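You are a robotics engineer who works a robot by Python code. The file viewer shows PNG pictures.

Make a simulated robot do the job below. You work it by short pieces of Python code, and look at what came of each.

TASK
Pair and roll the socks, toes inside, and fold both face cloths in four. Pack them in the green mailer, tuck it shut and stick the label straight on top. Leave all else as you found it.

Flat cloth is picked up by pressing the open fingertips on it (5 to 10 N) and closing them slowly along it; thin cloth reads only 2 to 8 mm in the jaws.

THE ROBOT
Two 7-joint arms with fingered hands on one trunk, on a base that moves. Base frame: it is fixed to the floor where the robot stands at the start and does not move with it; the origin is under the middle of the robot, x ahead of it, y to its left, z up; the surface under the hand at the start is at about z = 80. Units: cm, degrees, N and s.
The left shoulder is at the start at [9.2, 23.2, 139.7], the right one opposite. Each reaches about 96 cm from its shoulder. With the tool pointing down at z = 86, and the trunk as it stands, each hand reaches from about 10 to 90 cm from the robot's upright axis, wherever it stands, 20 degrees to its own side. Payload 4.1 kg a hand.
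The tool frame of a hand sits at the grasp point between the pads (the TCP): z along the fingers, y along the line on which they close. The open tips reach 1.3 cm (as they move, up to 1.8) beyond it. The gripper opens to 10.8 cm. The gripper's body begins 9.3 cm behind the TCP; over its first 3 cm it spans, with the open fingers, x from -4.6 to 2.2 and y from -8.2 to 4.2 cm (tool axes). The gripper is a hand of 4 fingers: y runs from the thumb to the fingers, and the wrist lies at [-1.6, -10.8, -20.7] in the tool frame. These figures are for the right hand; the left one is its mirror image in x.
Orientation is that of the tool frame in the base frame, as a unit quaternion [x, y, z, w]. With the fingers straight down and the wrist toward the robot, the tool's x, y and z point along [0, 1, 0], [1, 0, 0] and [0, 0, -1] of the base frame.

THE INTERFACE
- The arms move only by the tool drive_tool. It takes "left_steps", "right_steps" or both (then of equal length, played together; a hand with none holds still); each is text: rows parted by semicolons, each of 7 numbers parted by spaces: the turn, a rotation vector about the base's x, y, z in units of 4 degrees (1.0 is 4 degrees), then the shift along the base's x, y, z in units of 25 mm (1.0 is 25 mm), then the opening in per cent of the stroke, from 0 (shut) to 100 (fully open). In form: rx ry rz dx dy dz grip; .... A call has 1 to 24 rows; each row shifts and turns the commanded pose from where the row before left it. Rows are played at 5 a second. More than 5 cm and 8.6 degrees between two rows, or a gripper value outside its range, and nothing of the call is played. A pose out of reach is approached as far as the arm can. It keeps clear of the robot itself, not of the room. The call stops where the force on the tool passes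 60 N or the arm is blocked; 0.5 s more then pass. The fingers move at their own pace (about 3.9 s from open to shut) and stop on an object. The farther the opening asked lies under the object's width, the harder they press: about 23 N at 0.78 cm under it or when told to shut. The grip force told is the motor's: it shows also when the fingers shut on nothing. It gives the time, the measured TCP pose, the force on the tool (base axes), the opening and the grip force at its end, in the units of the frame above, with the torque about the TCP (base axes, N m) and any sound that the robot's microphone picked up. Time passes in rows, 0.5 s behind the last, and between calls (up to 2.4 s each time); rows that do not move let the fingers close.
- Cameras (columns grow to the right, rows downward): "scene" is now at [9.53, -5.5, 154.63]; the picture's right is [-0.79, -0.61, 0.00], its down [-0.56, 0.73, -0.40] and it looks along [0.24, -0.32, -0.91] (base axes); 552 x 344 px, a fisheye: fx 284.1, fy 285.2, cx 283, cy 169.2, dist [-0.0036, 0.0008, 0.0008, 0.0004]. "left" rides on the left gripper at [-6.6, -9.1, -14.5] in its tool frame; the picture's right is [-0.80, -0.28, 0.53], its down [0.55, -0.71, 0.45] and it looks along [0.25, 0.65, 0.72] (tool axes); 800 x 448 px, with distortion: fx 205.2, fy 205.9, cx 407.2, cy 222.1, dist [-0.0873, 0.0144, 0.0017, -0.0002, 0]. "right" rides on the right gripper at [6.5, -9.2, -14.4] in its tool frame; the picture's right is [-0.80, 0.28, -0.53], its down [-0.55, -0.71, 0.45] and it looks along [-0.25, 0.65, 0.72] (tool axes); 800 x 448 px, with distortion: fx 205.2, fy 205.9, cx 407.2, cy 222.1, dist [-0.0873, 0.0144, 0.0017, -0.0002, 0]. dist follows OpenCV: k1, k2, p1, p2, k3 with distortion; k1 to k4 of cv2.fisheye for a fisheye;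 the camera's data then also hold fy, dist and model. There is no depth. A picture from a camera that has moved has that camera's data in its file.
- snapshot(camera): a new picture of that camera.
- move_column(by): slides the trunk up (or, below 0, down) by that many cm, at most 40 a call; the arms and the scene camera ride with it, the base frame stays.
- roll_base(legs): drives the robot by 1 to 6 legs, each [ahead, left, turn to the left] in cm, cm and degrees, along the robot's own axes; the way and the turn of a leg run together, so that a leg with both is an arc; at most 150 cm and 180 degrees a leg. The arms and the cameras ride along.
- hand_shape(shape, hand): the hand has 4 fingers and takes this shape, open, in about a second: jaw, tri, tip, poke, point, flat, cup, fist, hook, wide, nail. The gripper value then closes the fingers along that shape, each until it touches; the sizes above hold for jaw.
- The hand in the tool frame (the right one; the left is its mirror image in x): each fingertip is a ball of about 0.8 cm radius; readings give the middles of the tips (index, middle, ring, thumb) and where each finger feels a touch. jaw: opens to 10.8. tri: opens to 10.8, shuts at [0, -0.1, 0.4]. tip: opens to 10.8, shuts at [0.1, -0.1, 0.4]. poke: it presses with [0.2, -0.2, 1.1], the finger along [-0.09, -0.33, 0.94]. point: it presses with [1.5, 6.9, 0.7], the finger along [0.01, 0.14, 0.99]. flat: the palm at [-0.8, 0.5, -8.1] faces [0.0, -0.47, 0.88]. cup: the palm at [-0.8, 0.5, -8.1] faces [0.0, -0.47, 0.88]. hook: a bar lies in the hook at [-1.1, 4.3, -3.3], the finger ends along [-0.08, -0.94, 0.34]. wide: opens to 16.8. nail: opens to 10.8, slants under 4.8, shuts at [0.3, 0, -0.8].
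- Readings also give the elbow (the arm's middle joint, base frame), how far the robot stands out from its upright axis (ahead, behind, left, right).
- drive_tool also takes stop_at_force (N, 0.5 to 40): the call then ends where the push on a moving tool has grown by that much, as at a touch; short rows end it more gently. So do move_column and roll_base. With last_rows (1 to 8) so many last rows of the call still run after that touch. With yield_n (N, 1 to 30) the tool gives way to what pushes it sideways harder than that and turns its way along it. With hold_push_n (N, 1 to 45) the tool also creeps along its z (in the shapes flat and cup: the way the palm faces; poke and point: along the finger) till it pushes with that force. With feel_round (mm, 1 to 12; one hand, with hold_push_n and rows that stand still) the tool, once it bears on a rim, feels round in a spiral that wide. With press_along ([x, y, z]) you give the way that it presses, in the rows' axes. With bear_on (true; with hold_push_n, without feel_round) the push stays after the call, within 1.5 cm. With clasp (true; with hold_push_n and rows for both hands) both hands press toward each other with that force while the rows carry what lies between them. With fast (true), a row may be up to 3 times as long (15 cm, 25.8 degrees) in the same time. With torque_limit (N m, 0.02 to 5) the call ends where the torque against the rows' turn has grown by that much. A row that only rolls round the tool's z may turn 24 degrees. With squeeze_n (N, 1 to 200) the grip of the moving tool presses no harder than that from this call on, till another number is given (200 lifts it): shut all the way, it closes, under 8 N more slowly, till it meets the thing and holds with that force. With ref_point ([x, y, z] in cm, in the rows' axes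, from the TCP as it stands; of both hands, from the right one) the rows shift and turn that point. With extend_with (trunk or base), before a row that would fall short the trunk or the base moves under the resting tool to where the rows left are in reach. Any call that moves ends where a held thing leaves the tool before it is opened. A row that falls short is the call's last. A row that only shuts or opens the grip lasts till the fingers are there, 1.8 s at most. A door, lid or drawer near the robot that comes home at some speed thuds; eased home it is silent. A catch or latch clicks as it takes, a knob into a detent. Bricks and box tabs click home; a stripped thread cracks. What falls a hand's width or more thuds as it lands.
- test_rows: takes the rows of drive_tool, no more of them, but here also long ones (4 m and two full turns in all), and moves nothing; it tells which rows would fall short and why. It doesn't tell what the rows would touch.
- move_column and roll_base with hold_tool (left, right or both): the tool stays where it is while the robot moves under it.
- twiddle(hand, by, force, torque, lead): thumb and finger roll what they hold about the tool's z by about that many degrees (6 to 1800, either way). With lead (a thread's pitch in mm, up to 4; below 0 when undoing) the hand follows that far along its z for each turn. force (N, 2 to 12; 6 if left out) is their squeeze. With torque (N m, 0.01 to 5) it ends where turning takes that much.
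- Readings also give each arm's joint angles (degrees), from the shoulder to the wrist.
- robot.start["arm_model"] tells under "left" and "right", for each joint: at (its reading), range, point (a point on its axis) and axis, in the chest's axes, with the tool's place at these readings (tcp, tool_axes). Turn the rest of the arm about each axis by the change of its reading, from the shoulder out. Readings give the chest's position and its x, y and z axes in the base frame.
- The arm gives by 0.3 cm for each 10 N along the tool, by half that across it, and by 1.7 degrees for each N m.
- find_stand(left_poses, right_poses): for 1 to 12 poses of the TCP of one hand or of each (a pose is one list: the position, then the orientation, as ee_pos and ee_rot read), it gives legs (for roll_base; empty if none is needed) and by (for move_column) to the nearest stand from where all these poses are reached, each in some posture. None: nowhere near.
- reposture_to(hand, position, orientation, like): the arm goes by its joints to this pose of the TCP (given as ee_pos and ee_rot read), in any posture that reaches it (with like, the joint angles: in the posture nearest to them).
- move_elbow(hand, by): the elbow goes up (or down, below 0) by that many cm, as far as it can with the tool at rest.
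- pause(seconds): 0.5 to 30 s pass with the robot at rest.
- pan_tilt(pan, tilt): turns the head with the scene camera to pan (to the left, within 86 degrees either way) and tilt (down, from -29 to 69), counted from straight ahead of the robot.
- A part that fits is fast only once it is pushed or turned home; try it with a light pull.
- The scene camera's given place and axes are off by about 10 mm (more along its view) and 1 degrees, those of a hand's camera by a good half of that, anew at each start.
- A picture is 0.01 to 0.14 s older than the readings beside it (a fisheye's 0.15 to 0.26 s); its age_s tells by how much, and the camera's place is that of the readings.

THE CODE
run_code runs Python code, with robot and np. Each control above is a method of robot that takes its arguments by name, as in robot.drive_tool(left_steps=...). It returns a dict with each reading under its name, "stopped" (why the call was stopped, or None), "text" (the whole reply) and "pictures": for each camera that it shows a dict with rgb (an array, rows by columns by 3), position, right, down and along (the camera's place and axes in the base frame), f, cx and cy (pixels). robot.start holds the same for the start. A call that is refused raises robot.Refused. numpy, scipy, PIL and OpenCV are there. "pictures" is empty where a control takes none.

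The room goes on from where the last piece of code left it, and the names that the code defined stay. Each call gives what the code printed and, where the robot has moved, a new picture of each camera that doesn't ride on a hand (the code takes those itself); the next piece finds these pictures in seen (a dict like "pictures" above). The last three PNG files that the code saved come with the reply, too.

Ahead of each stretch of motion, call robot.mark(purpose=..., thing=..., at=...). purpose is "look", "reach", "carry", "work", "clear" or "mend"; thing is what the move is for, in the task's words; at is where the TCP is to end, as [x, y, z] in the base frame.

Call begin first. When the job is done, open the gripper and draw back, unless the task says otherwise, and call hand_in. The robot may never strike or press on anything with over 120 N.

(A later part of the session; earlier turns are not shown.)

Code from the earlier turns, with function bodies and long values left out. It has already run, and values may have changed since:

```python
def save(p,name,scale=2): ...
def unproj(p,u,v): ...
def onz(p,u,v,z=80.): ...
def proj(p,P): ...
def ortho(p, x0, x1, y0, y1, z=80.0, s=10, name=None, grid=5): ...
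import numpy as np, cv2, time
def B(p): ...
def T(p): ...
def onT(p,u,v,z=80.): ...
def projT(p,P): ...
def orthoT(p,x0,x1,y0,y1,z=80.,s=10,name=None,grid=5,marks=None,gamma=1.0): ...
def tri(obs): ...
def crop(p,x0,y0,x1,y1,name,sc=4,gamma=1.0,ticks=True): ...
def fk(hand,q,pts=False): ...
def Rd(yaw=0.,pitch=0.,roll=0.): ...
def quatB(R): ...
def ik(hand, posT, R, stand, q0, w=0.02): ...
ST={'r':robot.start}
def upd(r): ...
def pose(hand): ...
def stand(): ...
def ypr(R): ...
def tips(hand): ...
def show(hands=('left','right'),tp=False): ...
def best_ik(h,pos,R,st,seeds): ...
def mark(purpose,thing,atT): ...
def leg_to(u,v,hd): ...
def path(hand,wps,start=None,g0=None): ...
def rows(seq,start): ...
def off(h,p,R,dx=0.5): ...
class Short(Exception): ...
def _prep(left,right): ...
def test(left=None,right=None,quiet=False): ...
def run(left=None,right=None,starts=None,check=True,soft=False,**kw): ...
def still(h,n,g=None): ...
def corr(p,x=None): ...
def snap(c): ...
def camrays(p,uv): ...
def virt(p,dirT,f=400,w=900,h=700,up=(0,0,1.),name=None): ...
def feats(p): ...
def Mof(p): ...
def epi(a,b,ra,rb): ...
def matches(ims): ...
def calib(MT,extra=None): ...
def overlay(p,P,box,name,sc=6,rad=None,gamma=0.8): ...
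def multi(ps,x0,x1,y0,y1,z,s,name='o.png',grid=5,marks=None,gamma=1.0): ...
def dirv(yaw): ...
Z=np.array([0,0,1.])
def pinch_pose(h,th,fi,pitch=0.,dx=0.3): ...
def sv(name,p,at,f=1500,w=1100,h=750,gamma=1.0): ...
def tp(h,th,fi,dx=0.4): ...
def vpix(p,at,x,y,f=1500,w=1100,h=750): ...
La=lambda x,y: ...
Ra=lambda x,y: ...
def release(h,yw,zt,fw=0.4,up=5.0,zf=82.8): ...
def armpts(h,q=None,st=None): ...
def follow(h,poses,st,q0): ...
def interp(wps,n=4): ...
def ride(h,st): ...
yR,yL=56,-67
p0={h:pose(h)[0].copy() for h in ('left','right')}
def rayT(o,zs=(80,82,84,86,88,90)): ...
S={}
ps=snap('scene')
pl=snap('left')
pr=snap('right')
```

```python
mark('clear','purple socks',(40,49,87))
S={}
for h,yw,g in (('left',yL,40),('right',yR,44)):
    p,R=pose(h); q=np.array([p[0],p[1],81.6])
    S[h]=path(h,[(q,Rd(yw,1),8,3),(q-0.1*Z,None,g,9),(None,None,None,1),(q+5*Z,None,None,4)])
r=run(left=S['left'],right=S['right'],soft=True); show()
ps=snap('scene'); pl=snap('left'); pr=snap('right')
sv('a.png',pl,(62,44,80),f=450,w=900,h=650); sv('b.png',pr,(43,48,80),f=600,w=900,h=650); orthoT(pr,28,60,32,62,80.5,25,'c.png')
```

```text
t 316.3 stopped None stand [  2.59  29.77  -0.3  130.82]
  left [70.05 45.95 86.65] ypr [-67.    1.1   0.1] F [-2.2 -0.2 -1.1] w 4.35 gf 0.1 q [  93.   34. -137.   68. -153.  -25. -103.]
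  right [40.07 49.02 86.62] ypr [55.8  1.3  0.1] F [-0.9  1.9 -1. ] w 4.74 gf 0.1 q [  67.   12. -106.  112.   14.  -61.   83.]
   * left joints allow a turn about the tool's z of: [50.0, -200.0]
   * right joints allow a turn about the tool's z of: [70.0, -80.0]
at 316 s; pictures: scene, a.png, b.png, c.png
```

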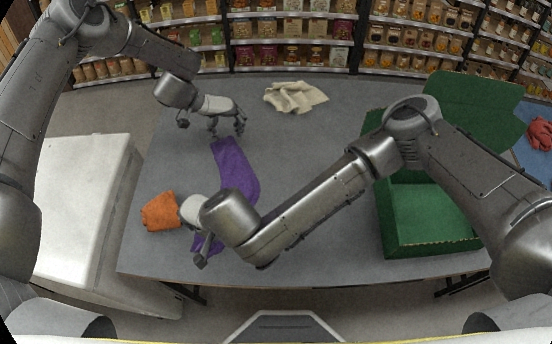

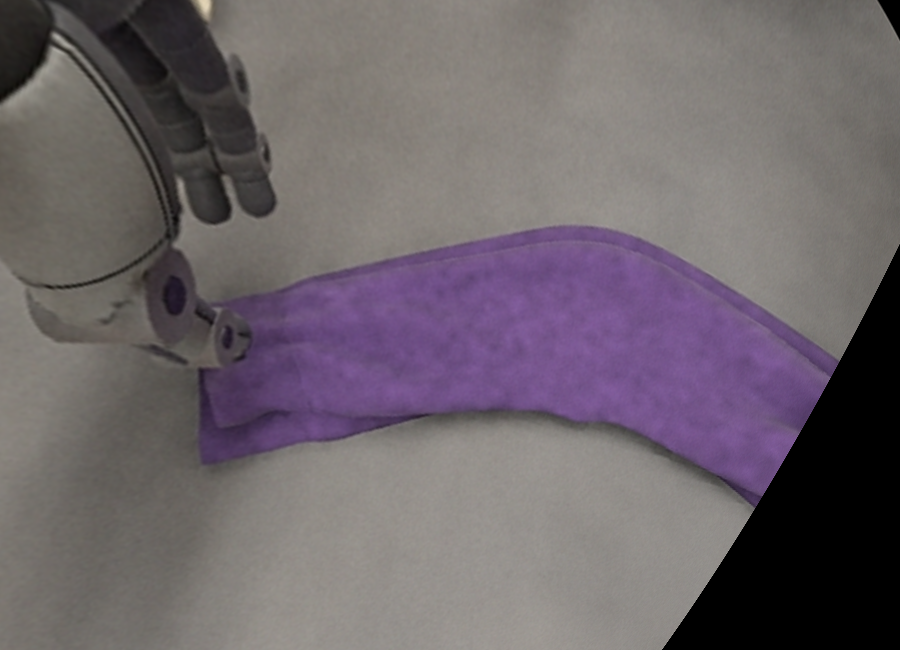

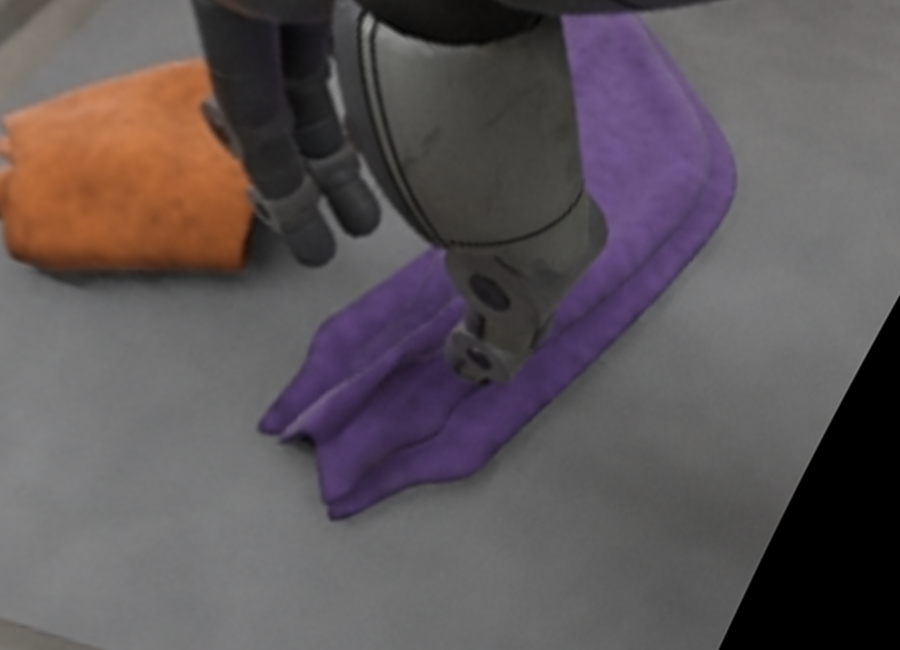

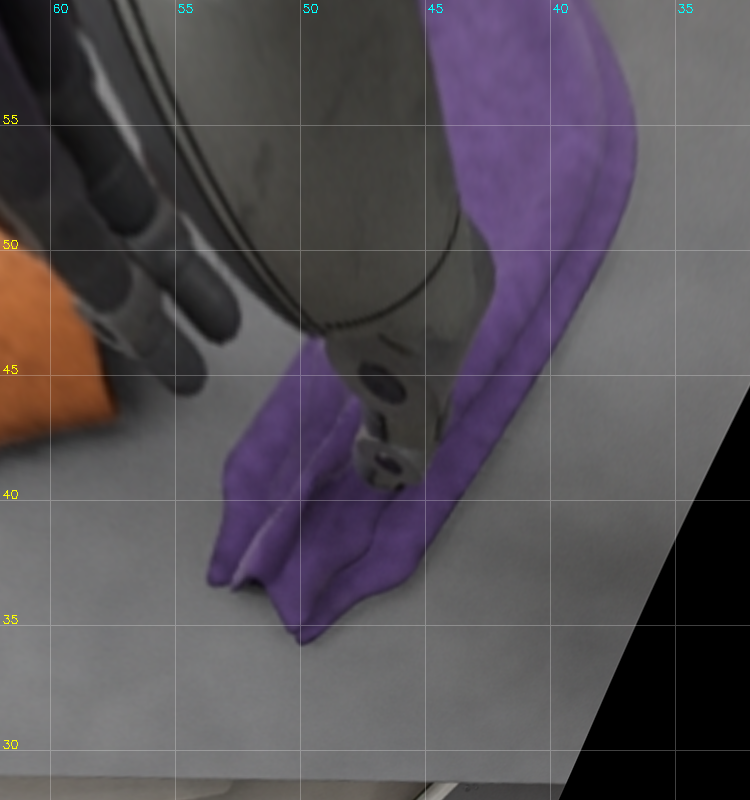

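```python
h='right'; yw=-33; d=dirv(yw); N=np.array([36.5,51.3,0])
th=N+1.7*d; fi=th+5.6*d
c,_,g=pinch_pose(h,th,fi,1); print(c,g)
mark('reach','toes of the purple pair',c+81.9*Z)
sR=path(h,[(c+86*Z,Rd(yw+15,1),g,11),(c+83.5*Z,Rd(yw,1),g,3),(c+82.0*Z,None,g,4)])
sL=path('left',[((64,58,95),Rd(-55,1),40,8),((52,72,97),Rd(-35,0),40,10)])
r=run(left=sL,right=sR); show(tp=True)
pl=snap('left'); pr=snap('right')
sv('a.png',pl,(43,48,81),f=1100,w=1000,h=650); sv('b.png',pr,(40,49,80),f=700,w=900,h=650)
```

```text
[40.44 49.1   0.  ] 38.4259259259259
TEST(18 of 18 rows): left hand would fall short: row 16, 17, 18 (row 16: joint 3, 5 at its end (1 is at the shoulder); short by 0.9 cm and 1.0 degrees; another posture of the arm reaches the last pose; with extend_with the robot looks for a place from which the rows are in reach)
Traceback (most recent call last):
  File "code84", line 7, in <module>
    r=run(left=sL,right=sR); show(tp=True)
Short: test says short; nothing moved
at 316 s; pictures: scene
```

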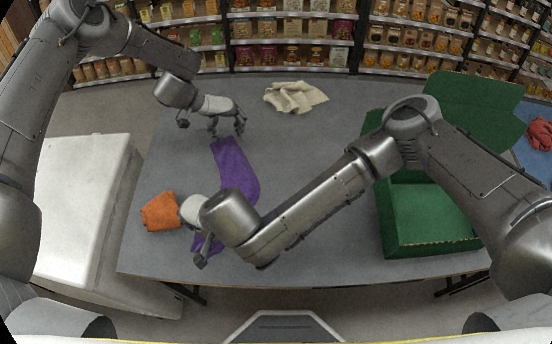

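```python
for (pk,yk) in [((54,70,97),-55),((57,69,97),-50),((58,68,96),-60)]:
    sL=path('left',[((65,56,94),Rd(-62,1),40,8),(pk,Rd(yk,0),40,10)])
    if test(left=sL,right=sR,quiet=True): print('ok',pk,yk); break
r=run(left=sL,right=sR); show(tp=True)
pl=snap('left'); pr=snap('right')
sv('a.png',pl,(43,48,81),f=1100,w=1000,h=650); sv('b.png',pr,(40,49,80),f=700,w=900,h=650)
```

```text
TEST(18 of 18 rows): left hand would fall short: row 17, 18 (row 17: joint 3, 5 at its end (1 is at the shoulder); short by 2.0 cm and 1.0 degrees; another posture of the arm reaches the last pose; with extend_with the robot looks for a place from which the rows are in reach)
TEST(18 of 18 rows): left hand would fall short: row 18 (row 18: joint 3, 5 at its end (1 is at the shoulder); short by 1.5 cm and 1.0 degrees; another posture of the arm reaches the last pose; with extend_with the robot looks for a place from which the rows are in reach)
ok (58, 68, 96) -60
t 320.5 stopped None stand [  2.51  29.98  -0.3  130.86]
  left [58.16 67.88 95.79] ypr [-59.9   0.2  -0. ] F [-0.9 -0.  -1.3] w 4.35 gf 0.1 q [ 105.   68. -147.   95. -164.  -25. -108.]
    tips [[58.89, 64.91, 95.36], [60.51, 65.89, 95.4], [62.0, 66.58, 95.74], [56.81, 70.54, 95.42]]
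  right [40.4  49.03 82.  ] ypr [-32.7   0.5   0.1] F [-0.6 -0.8 -0.5] w 4.29 gf 0.0 q [  57.  -11. -100.   88.   34. -113.  148.]
    tips [[43.31, 48.22, 81.7], [42.2, 46.64, 81.65], [41.38, 45.14, 81.99], [37.85, 50.48, 81.64]]
   * left joints allow a turn about the tool's z of: [0.0, -360.0]
   * right joints allow a turn about the tool's z of: [20.0, -200.0]
at 320 s; pictures: scene, a.png, b.png
```

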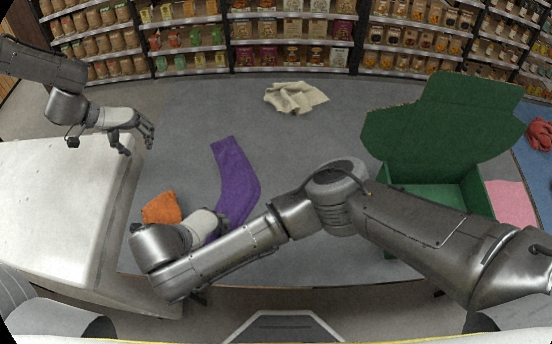

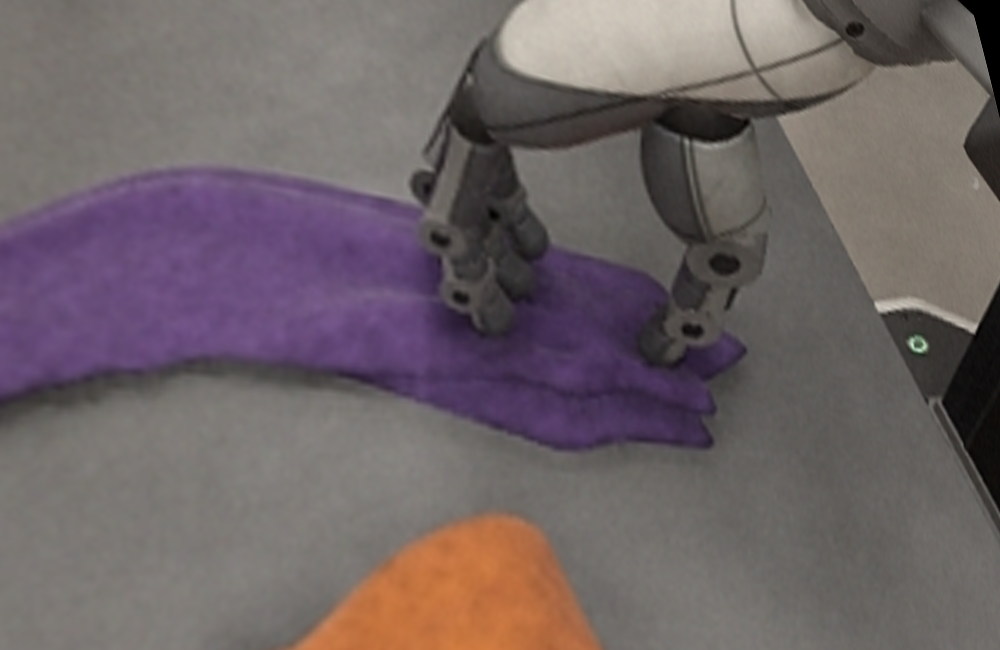

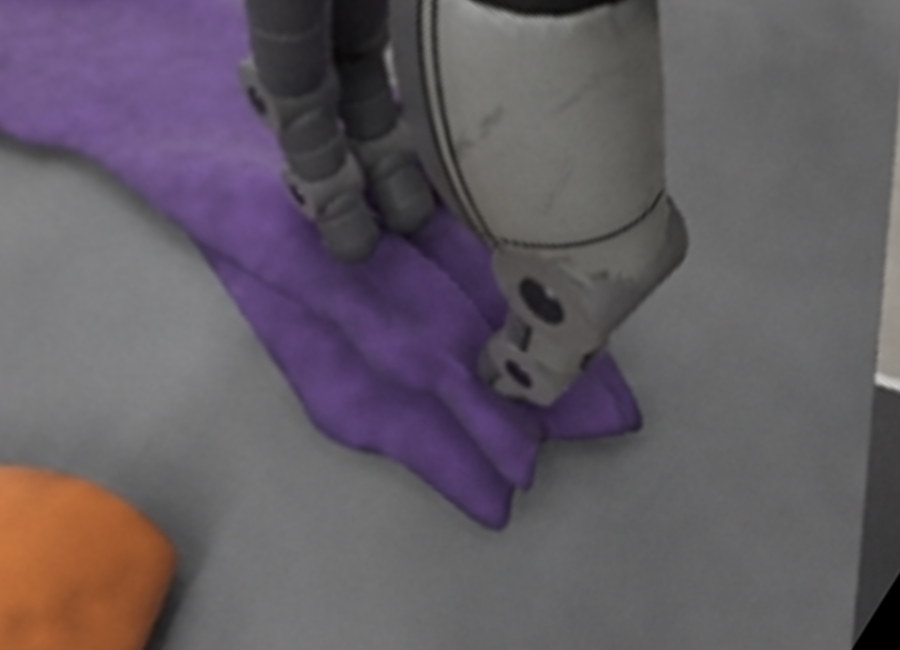

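```python
mark('work','roll the purple pair',c+81.4*Z)
r=run(right=still(h,5),check=False,hold_push_n=8); show((h,))
p,R=pose(h)
for bk in (1.8,1.2,0.6,0):
    s=path(h,[(p-bk*d,Rd(yw,3.5),0,13),(None,None,0,2)])
    if test(right=s,quiet=True): break
print('back',bk)
r=run(right=s,check=False,hold_push_n=8); show((h,),tp=True)
pl=snap('left'); pr=snap('right')
sv('a.png',pl,(43,48,81),f=1100,w=1000,h=650); sv('b.png',pr,(40,49,80),f=700,w=900,h=650)
```

```text
t 321.8 stopped None stand [  2.42  29.94  -0.3  130.87]
  right [40.37 49.05 81.59] ypr [-32.7   0.4   0.2] F [-1.   0.1  7.1] w 4.06 gf 0.0 q [  56.  -11. -101.   87.   33. -112.  148.]
   * left_mean force: [-0.87, 0.81, -1.45]
   * right_mean force: [-0.61, 0.83, 4.4]
   * right joints allow a turn about the tool's z of: [10.0, -200.0]
back 1.8
t 325.7 stopped None stand [  2.45  29.95  -0.3  130.87]
  right [38.88 50.13 81.44] ypr [-33.    4.2  -0.1] F [ 1.3 -0.6  7.8] w 1.07 gf 22.8 q [  56.  -16. -103.   84.   34. -114.  150.]
    tips [[40.54, 50.16, 81.15], [39.51, 48.47, 81.23], [38.13, 47.43, 81.36], [38.5, 50.63, 81.47]]
   * left_mean force: [-1.25, 1.36, -1.03]
   * right_mean force: [0.9, -1.64, 9.0]
   * right joints allow a turn about the tool's z of: [0.0, -190.0]
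at 326 s; pictures: scene, a.png, b.png
```

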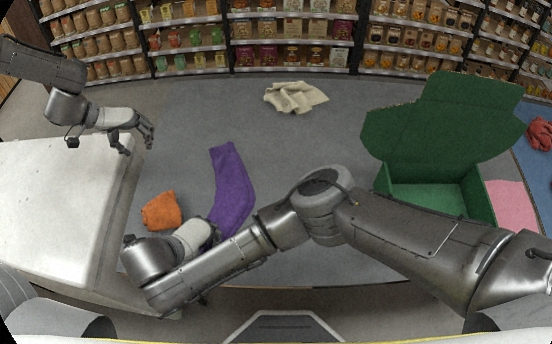

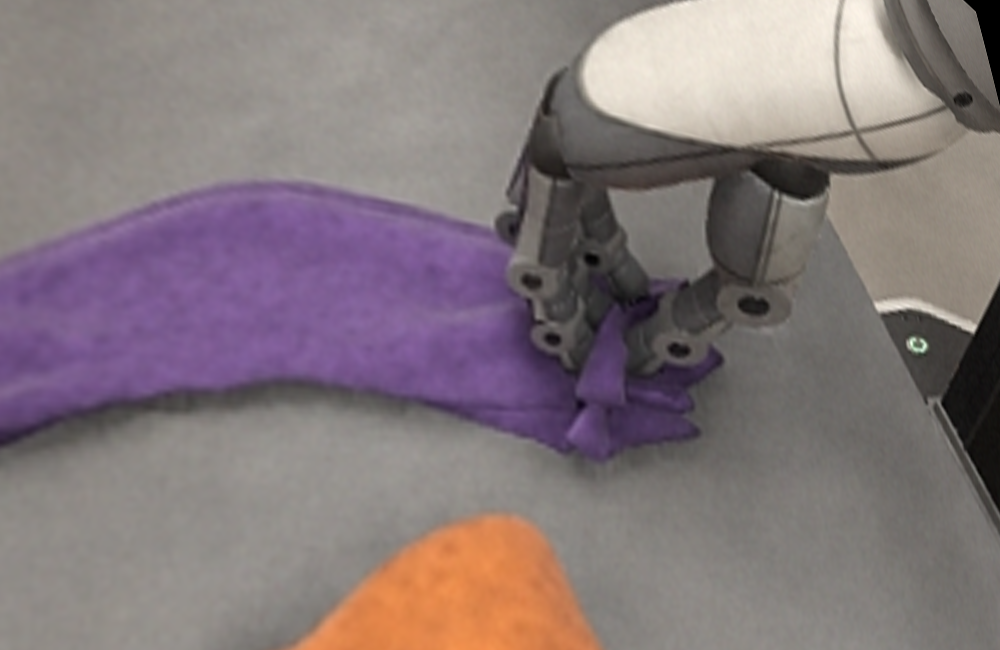

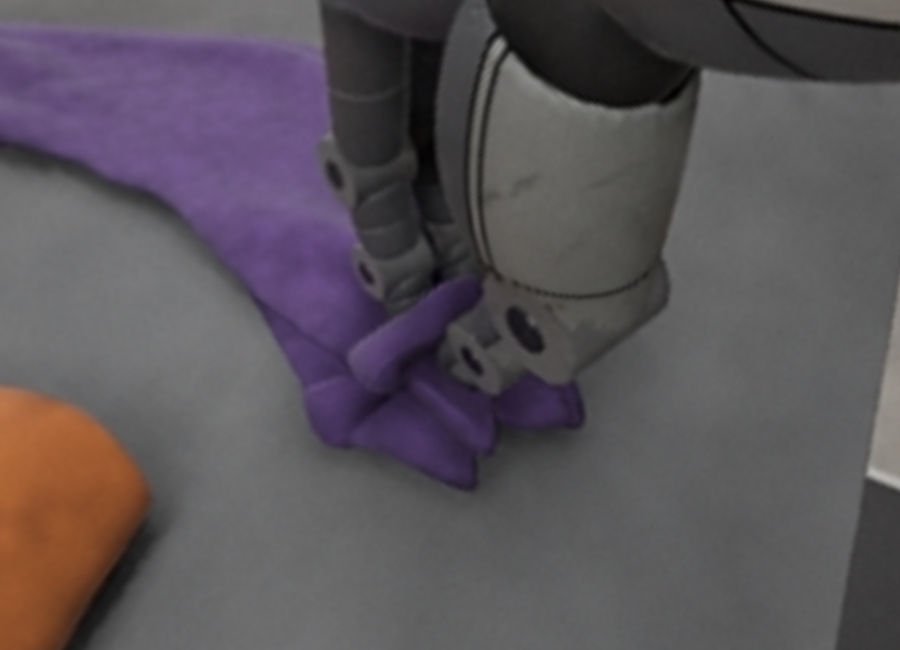

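```python
b=pose(h)[0].copy()
s=path(h,[(b+1.0*d+2.8*Z,Rd(yw,-20),0,5),(b+3.8*d+3.2*Z,Rd(yw,-40),0,4),(b+5.8*d+1.9*Z,Rd(yw,-52),0,4)])
r=run(right=s,soft=True); show((h,),tp=True)
pl=snap('left'); pr=snap('right')
sv('a.png',pl,(43,48,81),f=1300,w=1000,h=650); sv('b.png',pr,(42,48,81),f=700,w=900,h=650)
```

```text
t 328.8 stopped None stand [  2.57  29.9   -0.3  130.9 ]
  right [43.73 46.81 83.09] ypr [-33.  -52.4  -0.1] F [ 0.8  0.8 -2. ] w 0.18 gf 23.2 q [ 56.  10. -80.  92.  68. -78. 122.]
    tips [[44.5, 47.54, 82.09], [43.48, 45.94, 81.89], [42.45, 44.47, 82.81], [43.35, 47.18, 83.58]]
   * right joints allow a turn about the tool's z of: [70.0, -80.0]
at 329 s; pictures: scene, a.png, b.png
```

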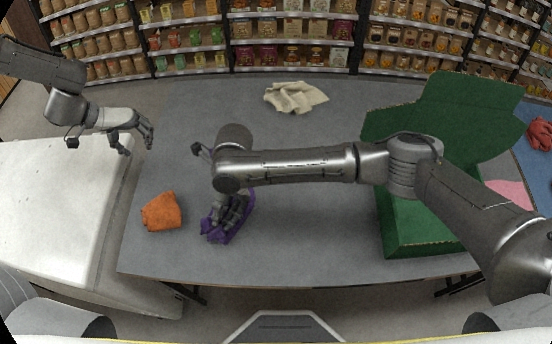

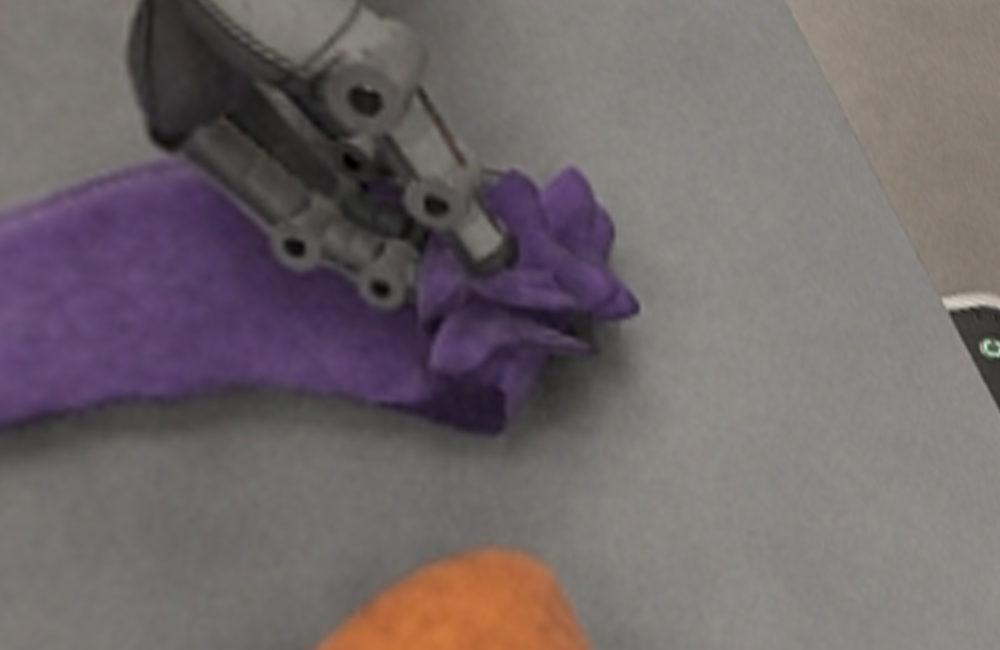

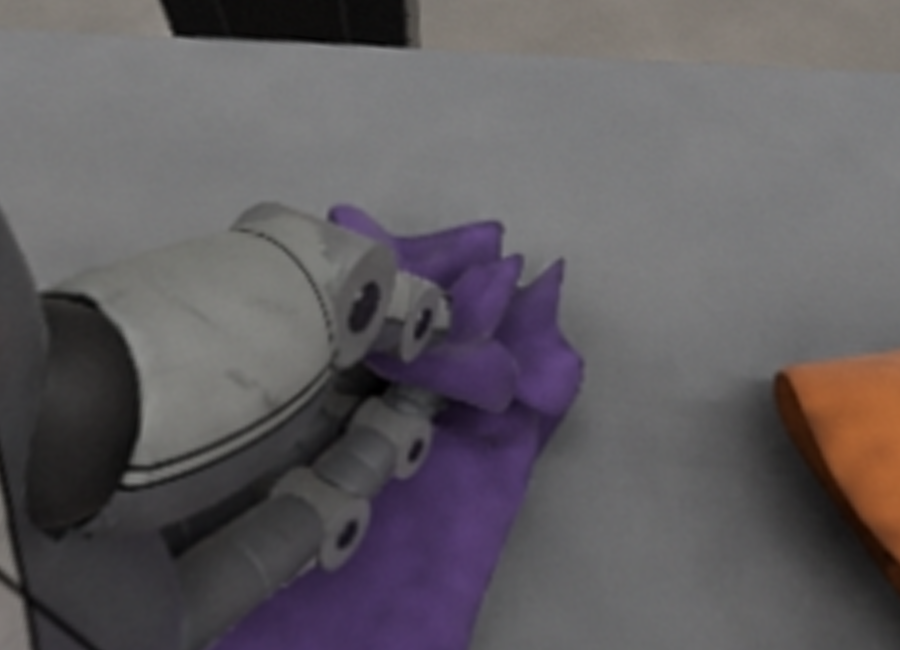

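```python
r=release(h,yw,82.0,fw=0.8,up=4.0); show((h,),tp=True)
pl=snap('left'); pr=snap('right')
sv('a.png',pl,(43,48,81),f=1300,w=1000,h=650); sv('b.png',pr,(42,48,81),f=700,w=900,h=650); orthoT(pl,30,62,33,60,81.5,25,'c.png')
```

```text
Traceback (most recent call last):
  File "code88", line 1, in <module>
    r=release(h,yw,82.0,fw=0.8,up=4.0); show((h,),tp=True)
Refused: row 1 steps farther than a row can; nothing moved
at 329 s; pictures: scene
```

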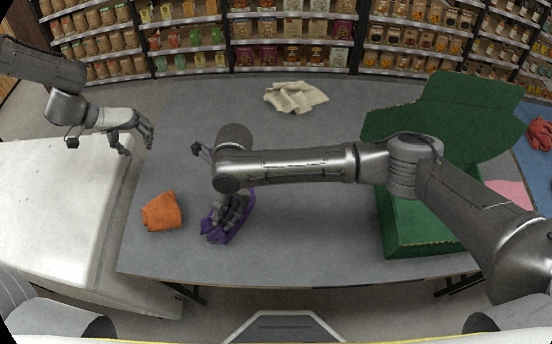

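```python
r=release(h,yw,82.0,fw=0.8,up=4.0,zf=82.1); show((h,),tp=True)
pl=snap('left'); pr=snap('right')
sv('a.png',pl,(43,48,81),f=1300,w=1000,h=650); sv('b.png',pr,(42,48,81),f=700,w=900,h=650); orthoT(pl,30,62,33,60,81.5,25,'c.png')
```

```text
t 332.9 stopped None stand [  2.52  29.98  -0.3  130.9 ]
  right [45.44 45.9  86.75] ypr [-33.   11.1   0.2] F [-0.7 -0.2 -2.6] w 3.76 gf 0.0 q [  70.   -9. -105.   93.   43. -116.  156.]
    tips [[48.11, 45.18, 86.91], [47.07, 43.64, 86.89], [46.08, 42.14, 87.25], [43.17, 47.15, 85.98]]
   * right joints allow a turn about the tool's z of: [10.0, -190.0]
at 333 s; pictures: scene, a.png, b.png, c.png
```

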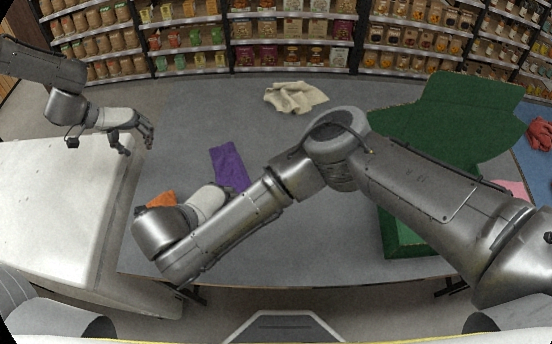

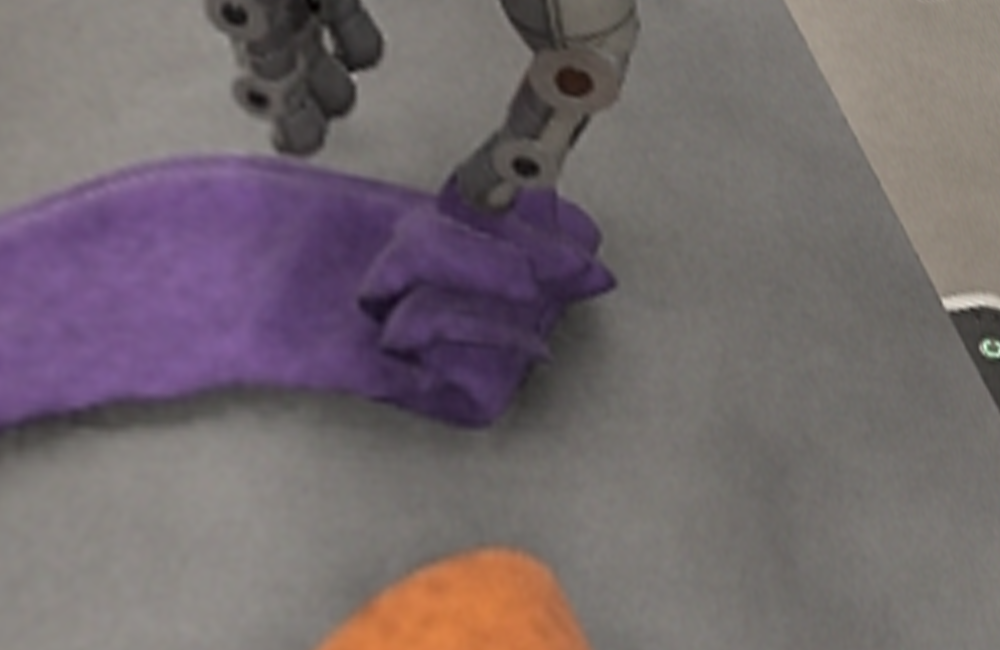

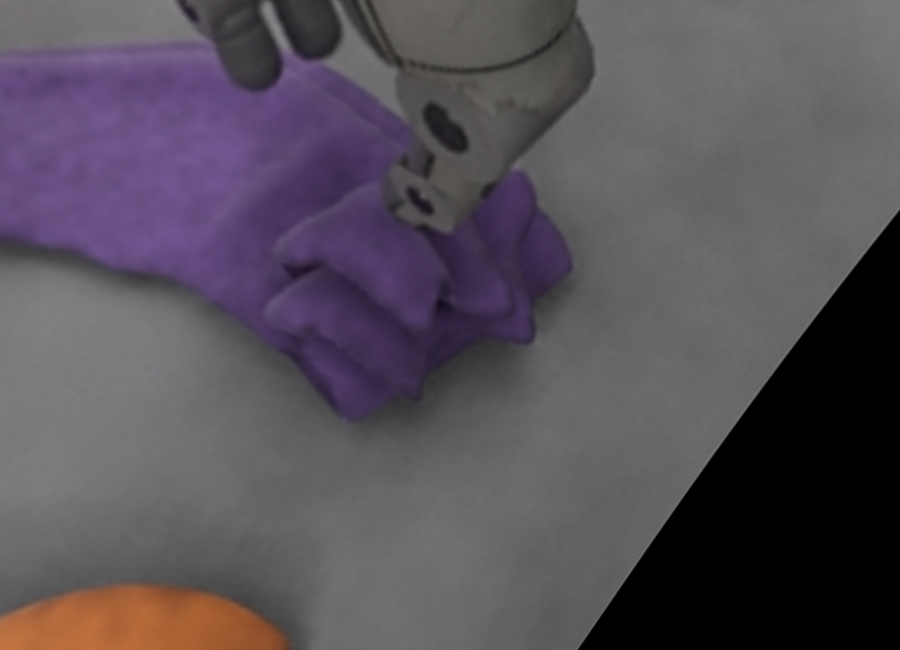

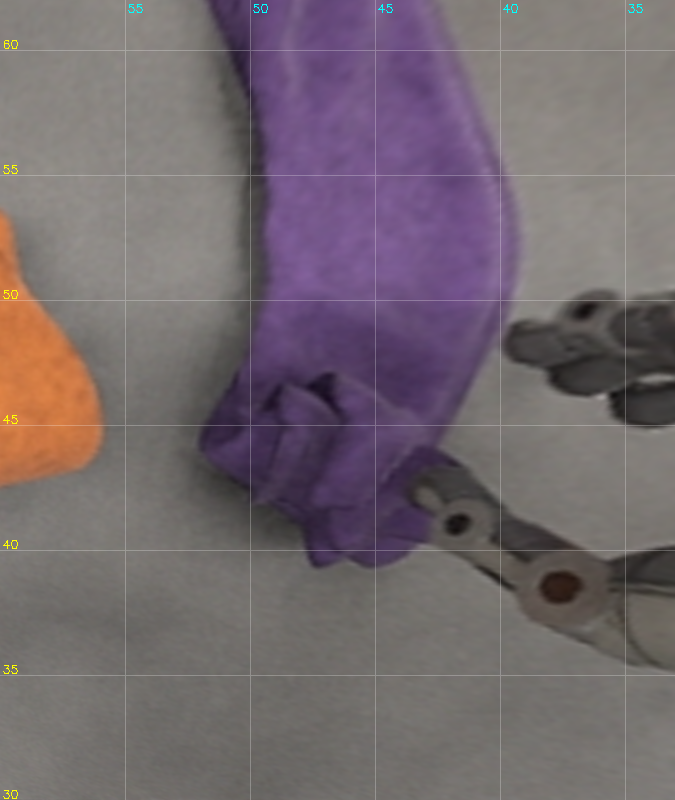

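```python
def LR(l,r_,atl,fl,atr,fr,wl=1000,hl=650,wr=900,hr=650):
    P,e=tri([vpix(pl,atl,*l,fl,wl,hl),vpix(pr,atr,*r_,fr,wr,hr)]); return P.round(1),e
for nm,l,r_ in [('rear left',(488,425),(352,418)),('horn',(615,285),(530,340)),('ridge top',(360,295),(278,248)),('ridge low',(380,345),(266,310)),('horn low',(550,357),(417,397)),('horn top',(540,303),(425,330)),('rear right',(598,235),(570,268))]:
    print(nm,*LR(l,r_,(43,48,81),1300,(42,48,81),700))
```

```text
rear left [43.9 51.4 80.6] [0.08, 0.08]
horn [39.6 48.6 82.7] [0.08, 0.08]
ridge top [47.  48.1 83.1] [0.08, 0.08]
ridge low [46.6 49.9 82.9] [0.1, 0.1]
horn low [42.  51.  82.7] [0.13, 0.13]
horn top [42.2 49.6 83.6] [0.0, 0.0]
rear right [39.1 44.8 80.9] [0.13, 0.13]
at 333 s; pictures: none, as the robot has not moved
```

```python
def grip_plan(M,yw,back,top,ztop,zth=81.05,lat=0.3):
    d=dirv(yw); l=np.array([-d[1],d[0],0]); M=np.array([M[0],M[1],0.])+lat*l
    A0=tp(h,M-(back+0.8)*d+(zth+4.3)*Z,M+top*d+(ztop+3.6)*Z)
    A1=tp(h,M-(back+0.6)*d+(zth+0.9)*Z,M+top*d+(ztop+1.0)*Z)
    A2=tp(h,M-back*d+zth*Z,M+top*d+ztop*Z)
    return A0,A1,A2
yw=-30
A0,A1,A2=grip_plan((41.5,48.1),yw,1.6,3.9,82.1)
print(A2[0],ypr(A2[1]),A2[2])
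s=path(h,[(*A0,5),(*A1,4),(*A2,4)])
if test(right=s):
    r=run(right=s); show((h,),tp=True)
    pl=snap('left'); pr=snap('right')
    sv('a.png',pl,(43,48,81),f=1300,w=1000,h=650); sv('b.png',pr,(42,48,81),f=700,w=900,h=650)
```

```text
[42.79 48.17 81.94] [-30.    10.81   0.  ] 38.41972515833733
TEST(13 of 13 rows): every row is in reach
t 335.7 stopped None stand [  2.49  29.99  -0.3  130.88]
  right [42.71 48.21 82.05] ypr [-29.8  10.8  -0.3] F [-1.2  1.   1.7] w 4.18 gf 0.1 q [  58.  -13. -105.   83.   29. -115.  146.]
    tips [[45.76, 47.55, 82.23], [44.8, 45.87, 82.19], [43.81, 44.36, 82.6], [40.31, 49.35, 81.31]]
   * right joints allow a turn about the tool's z of: [0.0, -170.0]
at 337 s; pictures: scene, a.png, b.png
```

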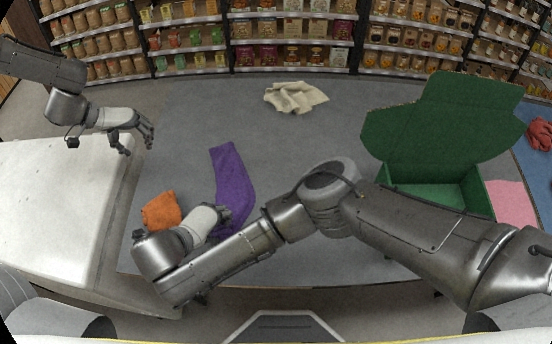

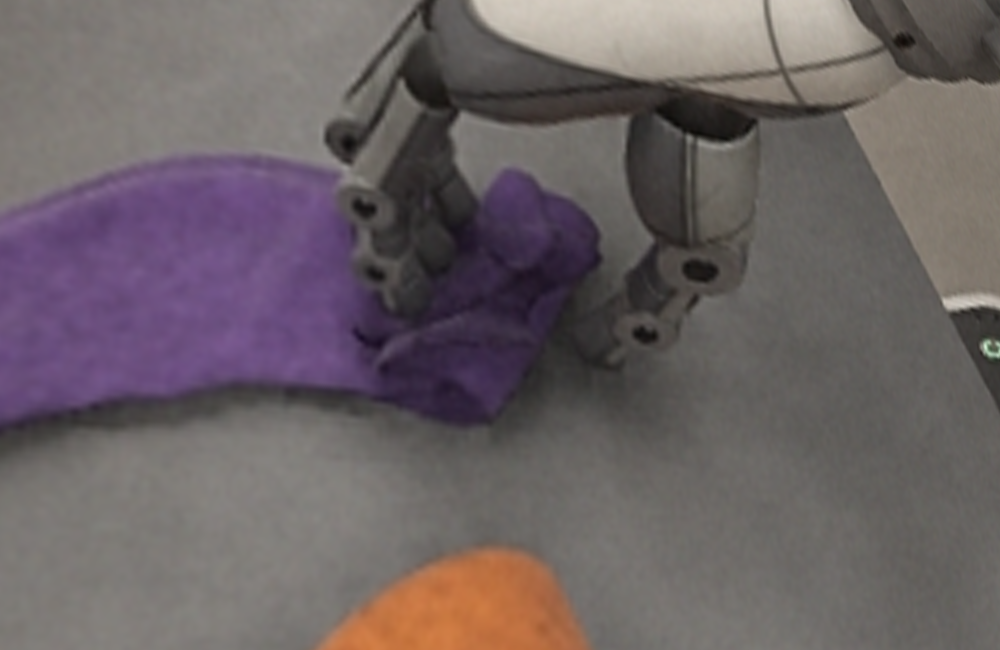

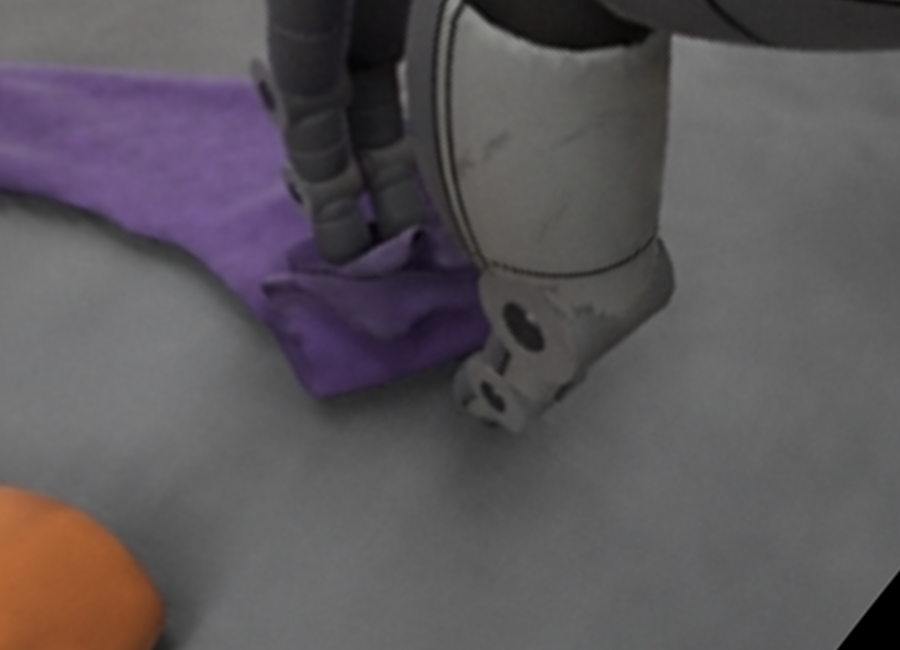

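```python
def close_on(M,yw,top,ztop,sep=2.3,zth=81.15,lat=0.3,n=9):
    d=dirv(yw); l=np.array([-d[1],d[0],0]); M=np.array([M[0],M[1],0.])+lat*l
    A=tp(h,M+(top-sep)*d+zth*Z,M+top*d+ztop*Z)
    return A
A=close_on((41.5,48.1),yw,3.9,81.95)
print(A[0],ypr(A[1]),A[2])
s=path(h,[(*A,9),(None,None,0,2),(None,None,0,2)])
if test(right=s):
    r=run(right=s,soft=True); show((h,),tp=True)
    pl=snap('left'); pr=snap('right')
    sv('a.png',pl,(43,48,81),f=1300,w=1000,h=650); sv('b.png',pr,(44,47,81),f=700,w=900,h=650)
```

```text
[44.13 47.39 81.9 ] [-30.    19.18   0.  ] 9.121843818307301
TEST(13 of 13 rows): every row is in reach
Traceback (most recent call last):
  File "code92", line 9, in <module>
    r=run(right=s,soft=True); show((h,),tp=True)
                              ~~~~^^^^^^^^^^^^^^
ValueError: setting an array element with a sequence. The requested array has an inhomogeneous shape after 1 dimensions. The detected shape was (3,) + inhomogeneous part.
at 342 s; pictures: scene
```

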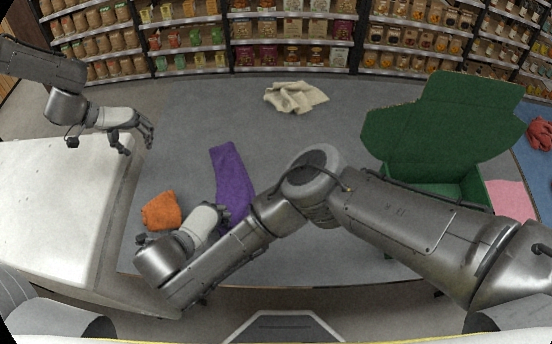

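```python
A=np.radians(-23.7)
def stand():
    r=ST['r']; c=T(r['chest position']); return (c[0],c[1],r['robot x, y, heading'][2]+23.7,c[2])
show((h,),tp=True)
pl=snap('left'); pr=snap('right')
sv('a.png',pl,(43,48,81),f=1300,w=1000,h=650); sv('b.png',pr,(44,47,81),f=700,w=900,h=650)
```

```text
t 342.4 stopped None stand [  2.48  29.98  -0.3  130.79]
  right [44.21 47.41 81.93] ypr [-30.1  19.5   0. ] F [-0.8  0.5  2.8] w 0.61 gf 22.3 q [  63.  -16. -113.   80.   35. -116.  153.]
    tips [[45.59, 47.61, 81.87], [44.83, 45.96, 81.9], [43.34, 44.74, 82.2], [43.72, 47.86, 81.47]]
   * left_mean force: [-1.05, 1.69, -0.8]
   * right_mean force: [-0.81, 0.8, 2.9]
   * right joints allow a turn about the tool's z of: [0.0, -160.0]
at 342 s; pictures: a.png, b.png
```

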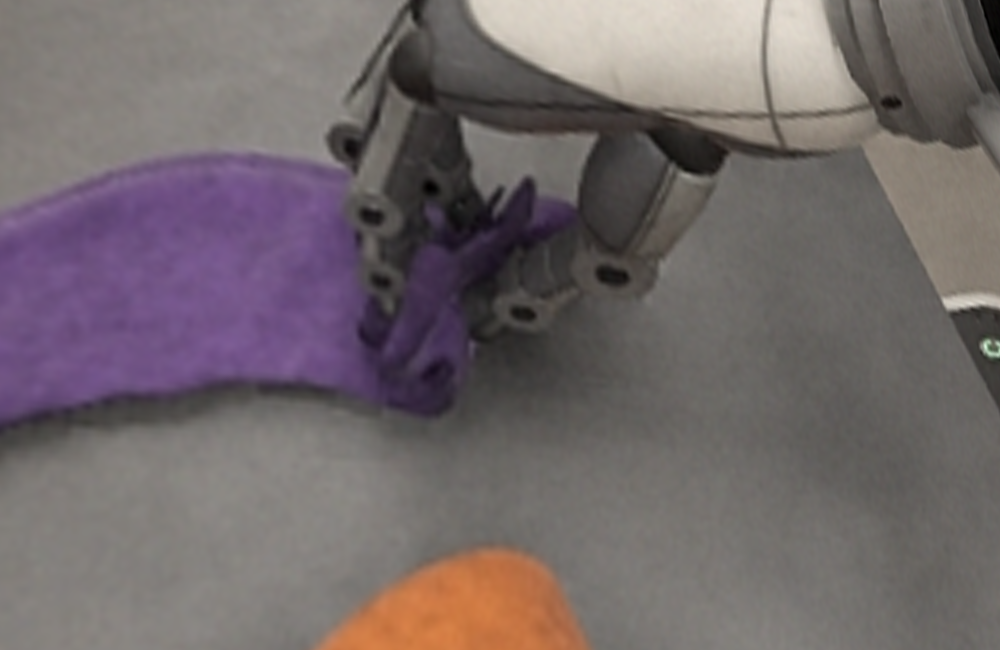

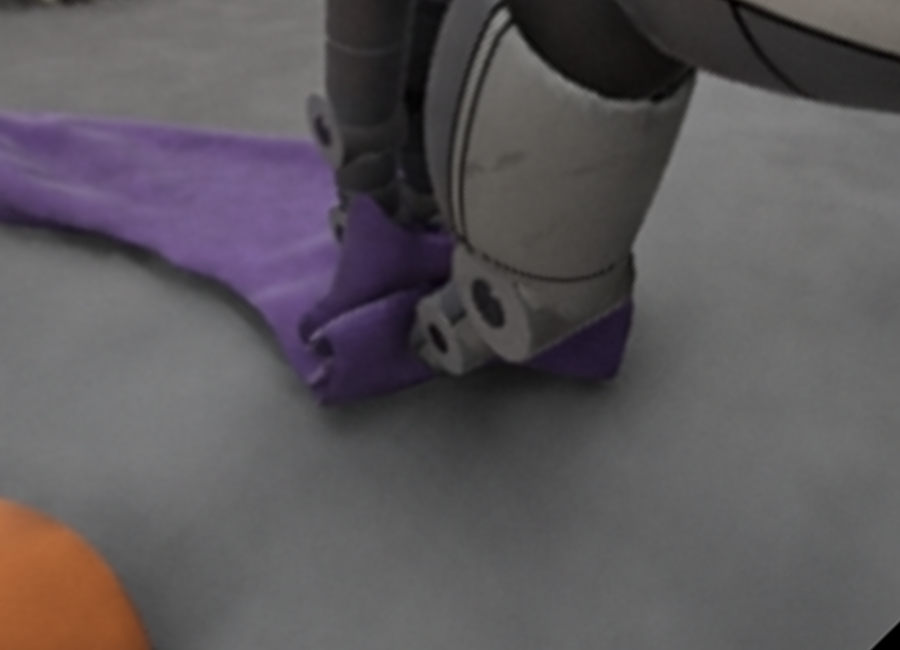

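```python
def flip(y0,y1,E,arc=3.6,p0=None,n=(5,5,4)):
    b,R=pose(h); E=np.array(E,float); D=E-b; D[2]=0; p0=ypr(R)[1] if p0 is None else p0
    return path(h,[(b+0.18*D+(arc-0.7)*Z,Rd(y0+0.2*(y1-y0),p0+(-54-p0)*0.42),0,n[0]),(b+0.65*D+arc*Z,Rd(y0+0.7*(y1-y0),p0+(-54-p0)*0.8),0,n[1]),(E,Rd(y1,-54),0,n[2])])
s=flip(-30,-18,(50.1,45.0,83.7))
r=run(right=s,soft=True); show((h,),tp=True)
pl=snap('left'); pr=snap('right')
sv('a.png',pl,(48,46,81),f=1300,w=1000,h=650); sv('b.png',pr,(48,46,81),f=700,w=900,h=650)
```

```text
t 345.7 stopped None stand [  2.62  29.94  -0.3  130.86]
  right [50.16 45.02 83.53] ypr [-18.4 -54.2  -0.1] F [ 0.5  0.2 -2.4] w 0.42 gf 23.3 q [ 60.   6. -74.  74.  76. -82.  94.]
    tips [[50.65, 45.51, 82.47], [50.2, 43.95, 82.58], [49.62, 42.25, 83.08], [49.4, 45.34, 84.12]]
   * right joints allow a turn about the tool's z of: [40.0, -110.0]
at 346 s; pictures: scene, a.png, b.png
```

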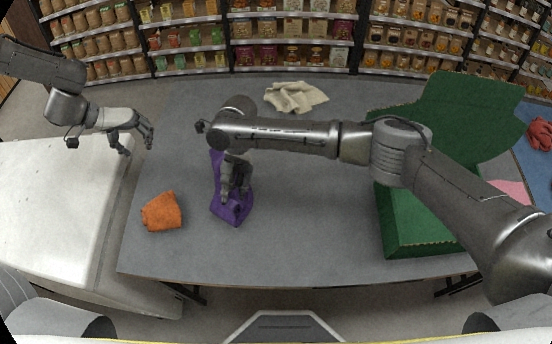

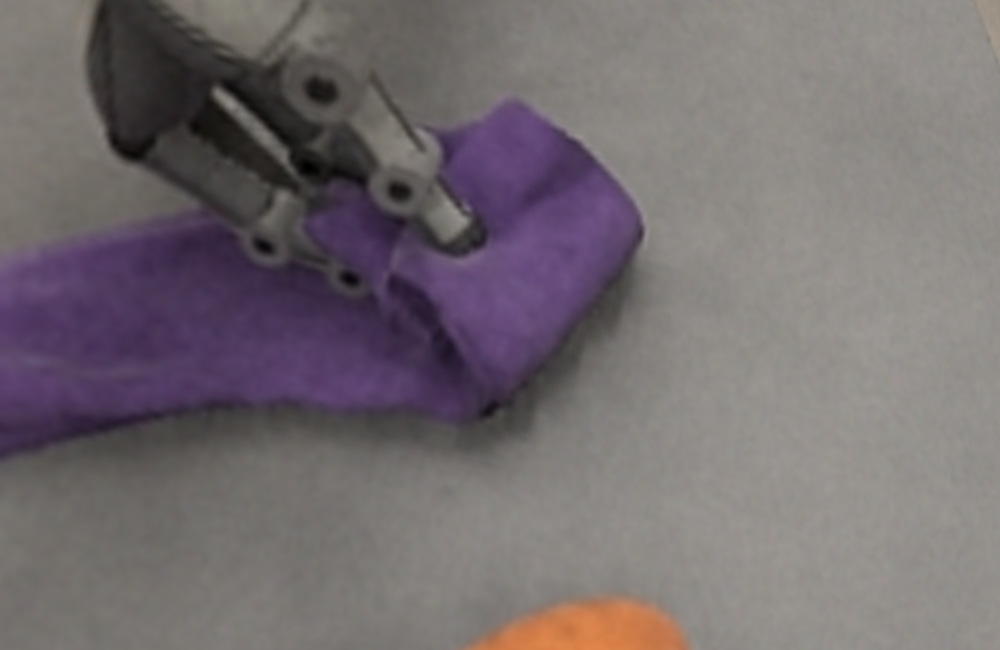

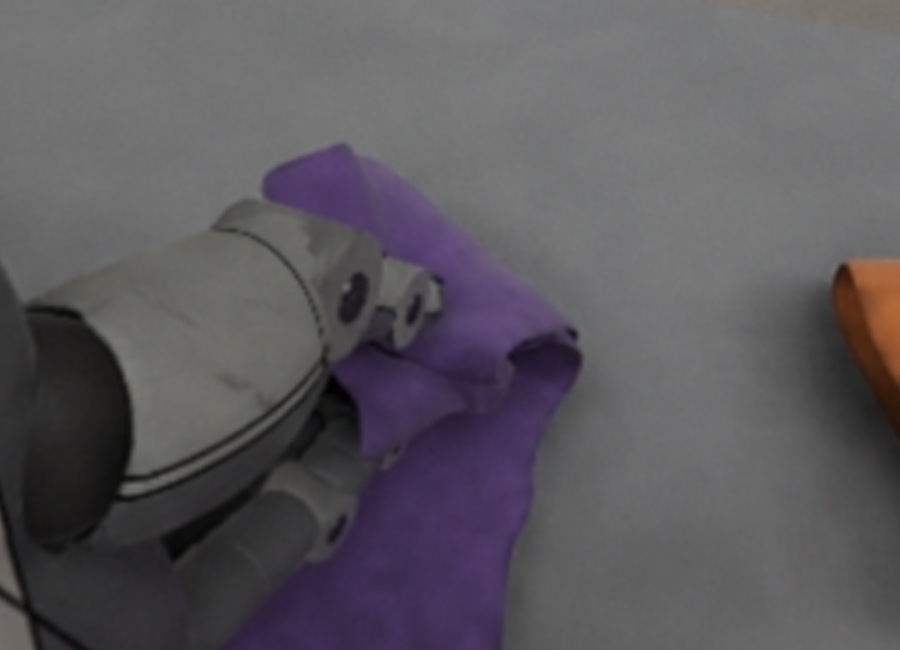

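```python
r=release(h,-18,82.4,fw=0.9,up=4.0,zf=82.5); show((h,),tp=True)
pl=snap('left'); pr=snap('right')
sv('a.png',pl,(48,46,81),f=1300,w=1000,h=650); sv('b.png',pr,(48,46,81),f=700,w=900,h=650); orthoT(pl,38,76,33,60,81.0,22,'c.png')
```

```text
t 350.0 stopped None stand [  2.55  29.97  -0.3  130.77]
  right [51.75 44.62 87.3 ] ypr [-17.8  11.4  -0.2] F [-0.5  0.4 -1.4] w 3.7 gf 0.0 q [  68.    0. -102.   95.   26. -106.  135.]
    tips [[54.52, 44.62, 87.38], [54.06, 42.83, 87.45], [53.47, 41.1, 87.88], [49.33, 45.24, 86.53]]
   * right joints allow a turn about the tool's z of: [40.0, -180.0]
at 350 s; pictures: scene, a.png, b.png, c.png
```

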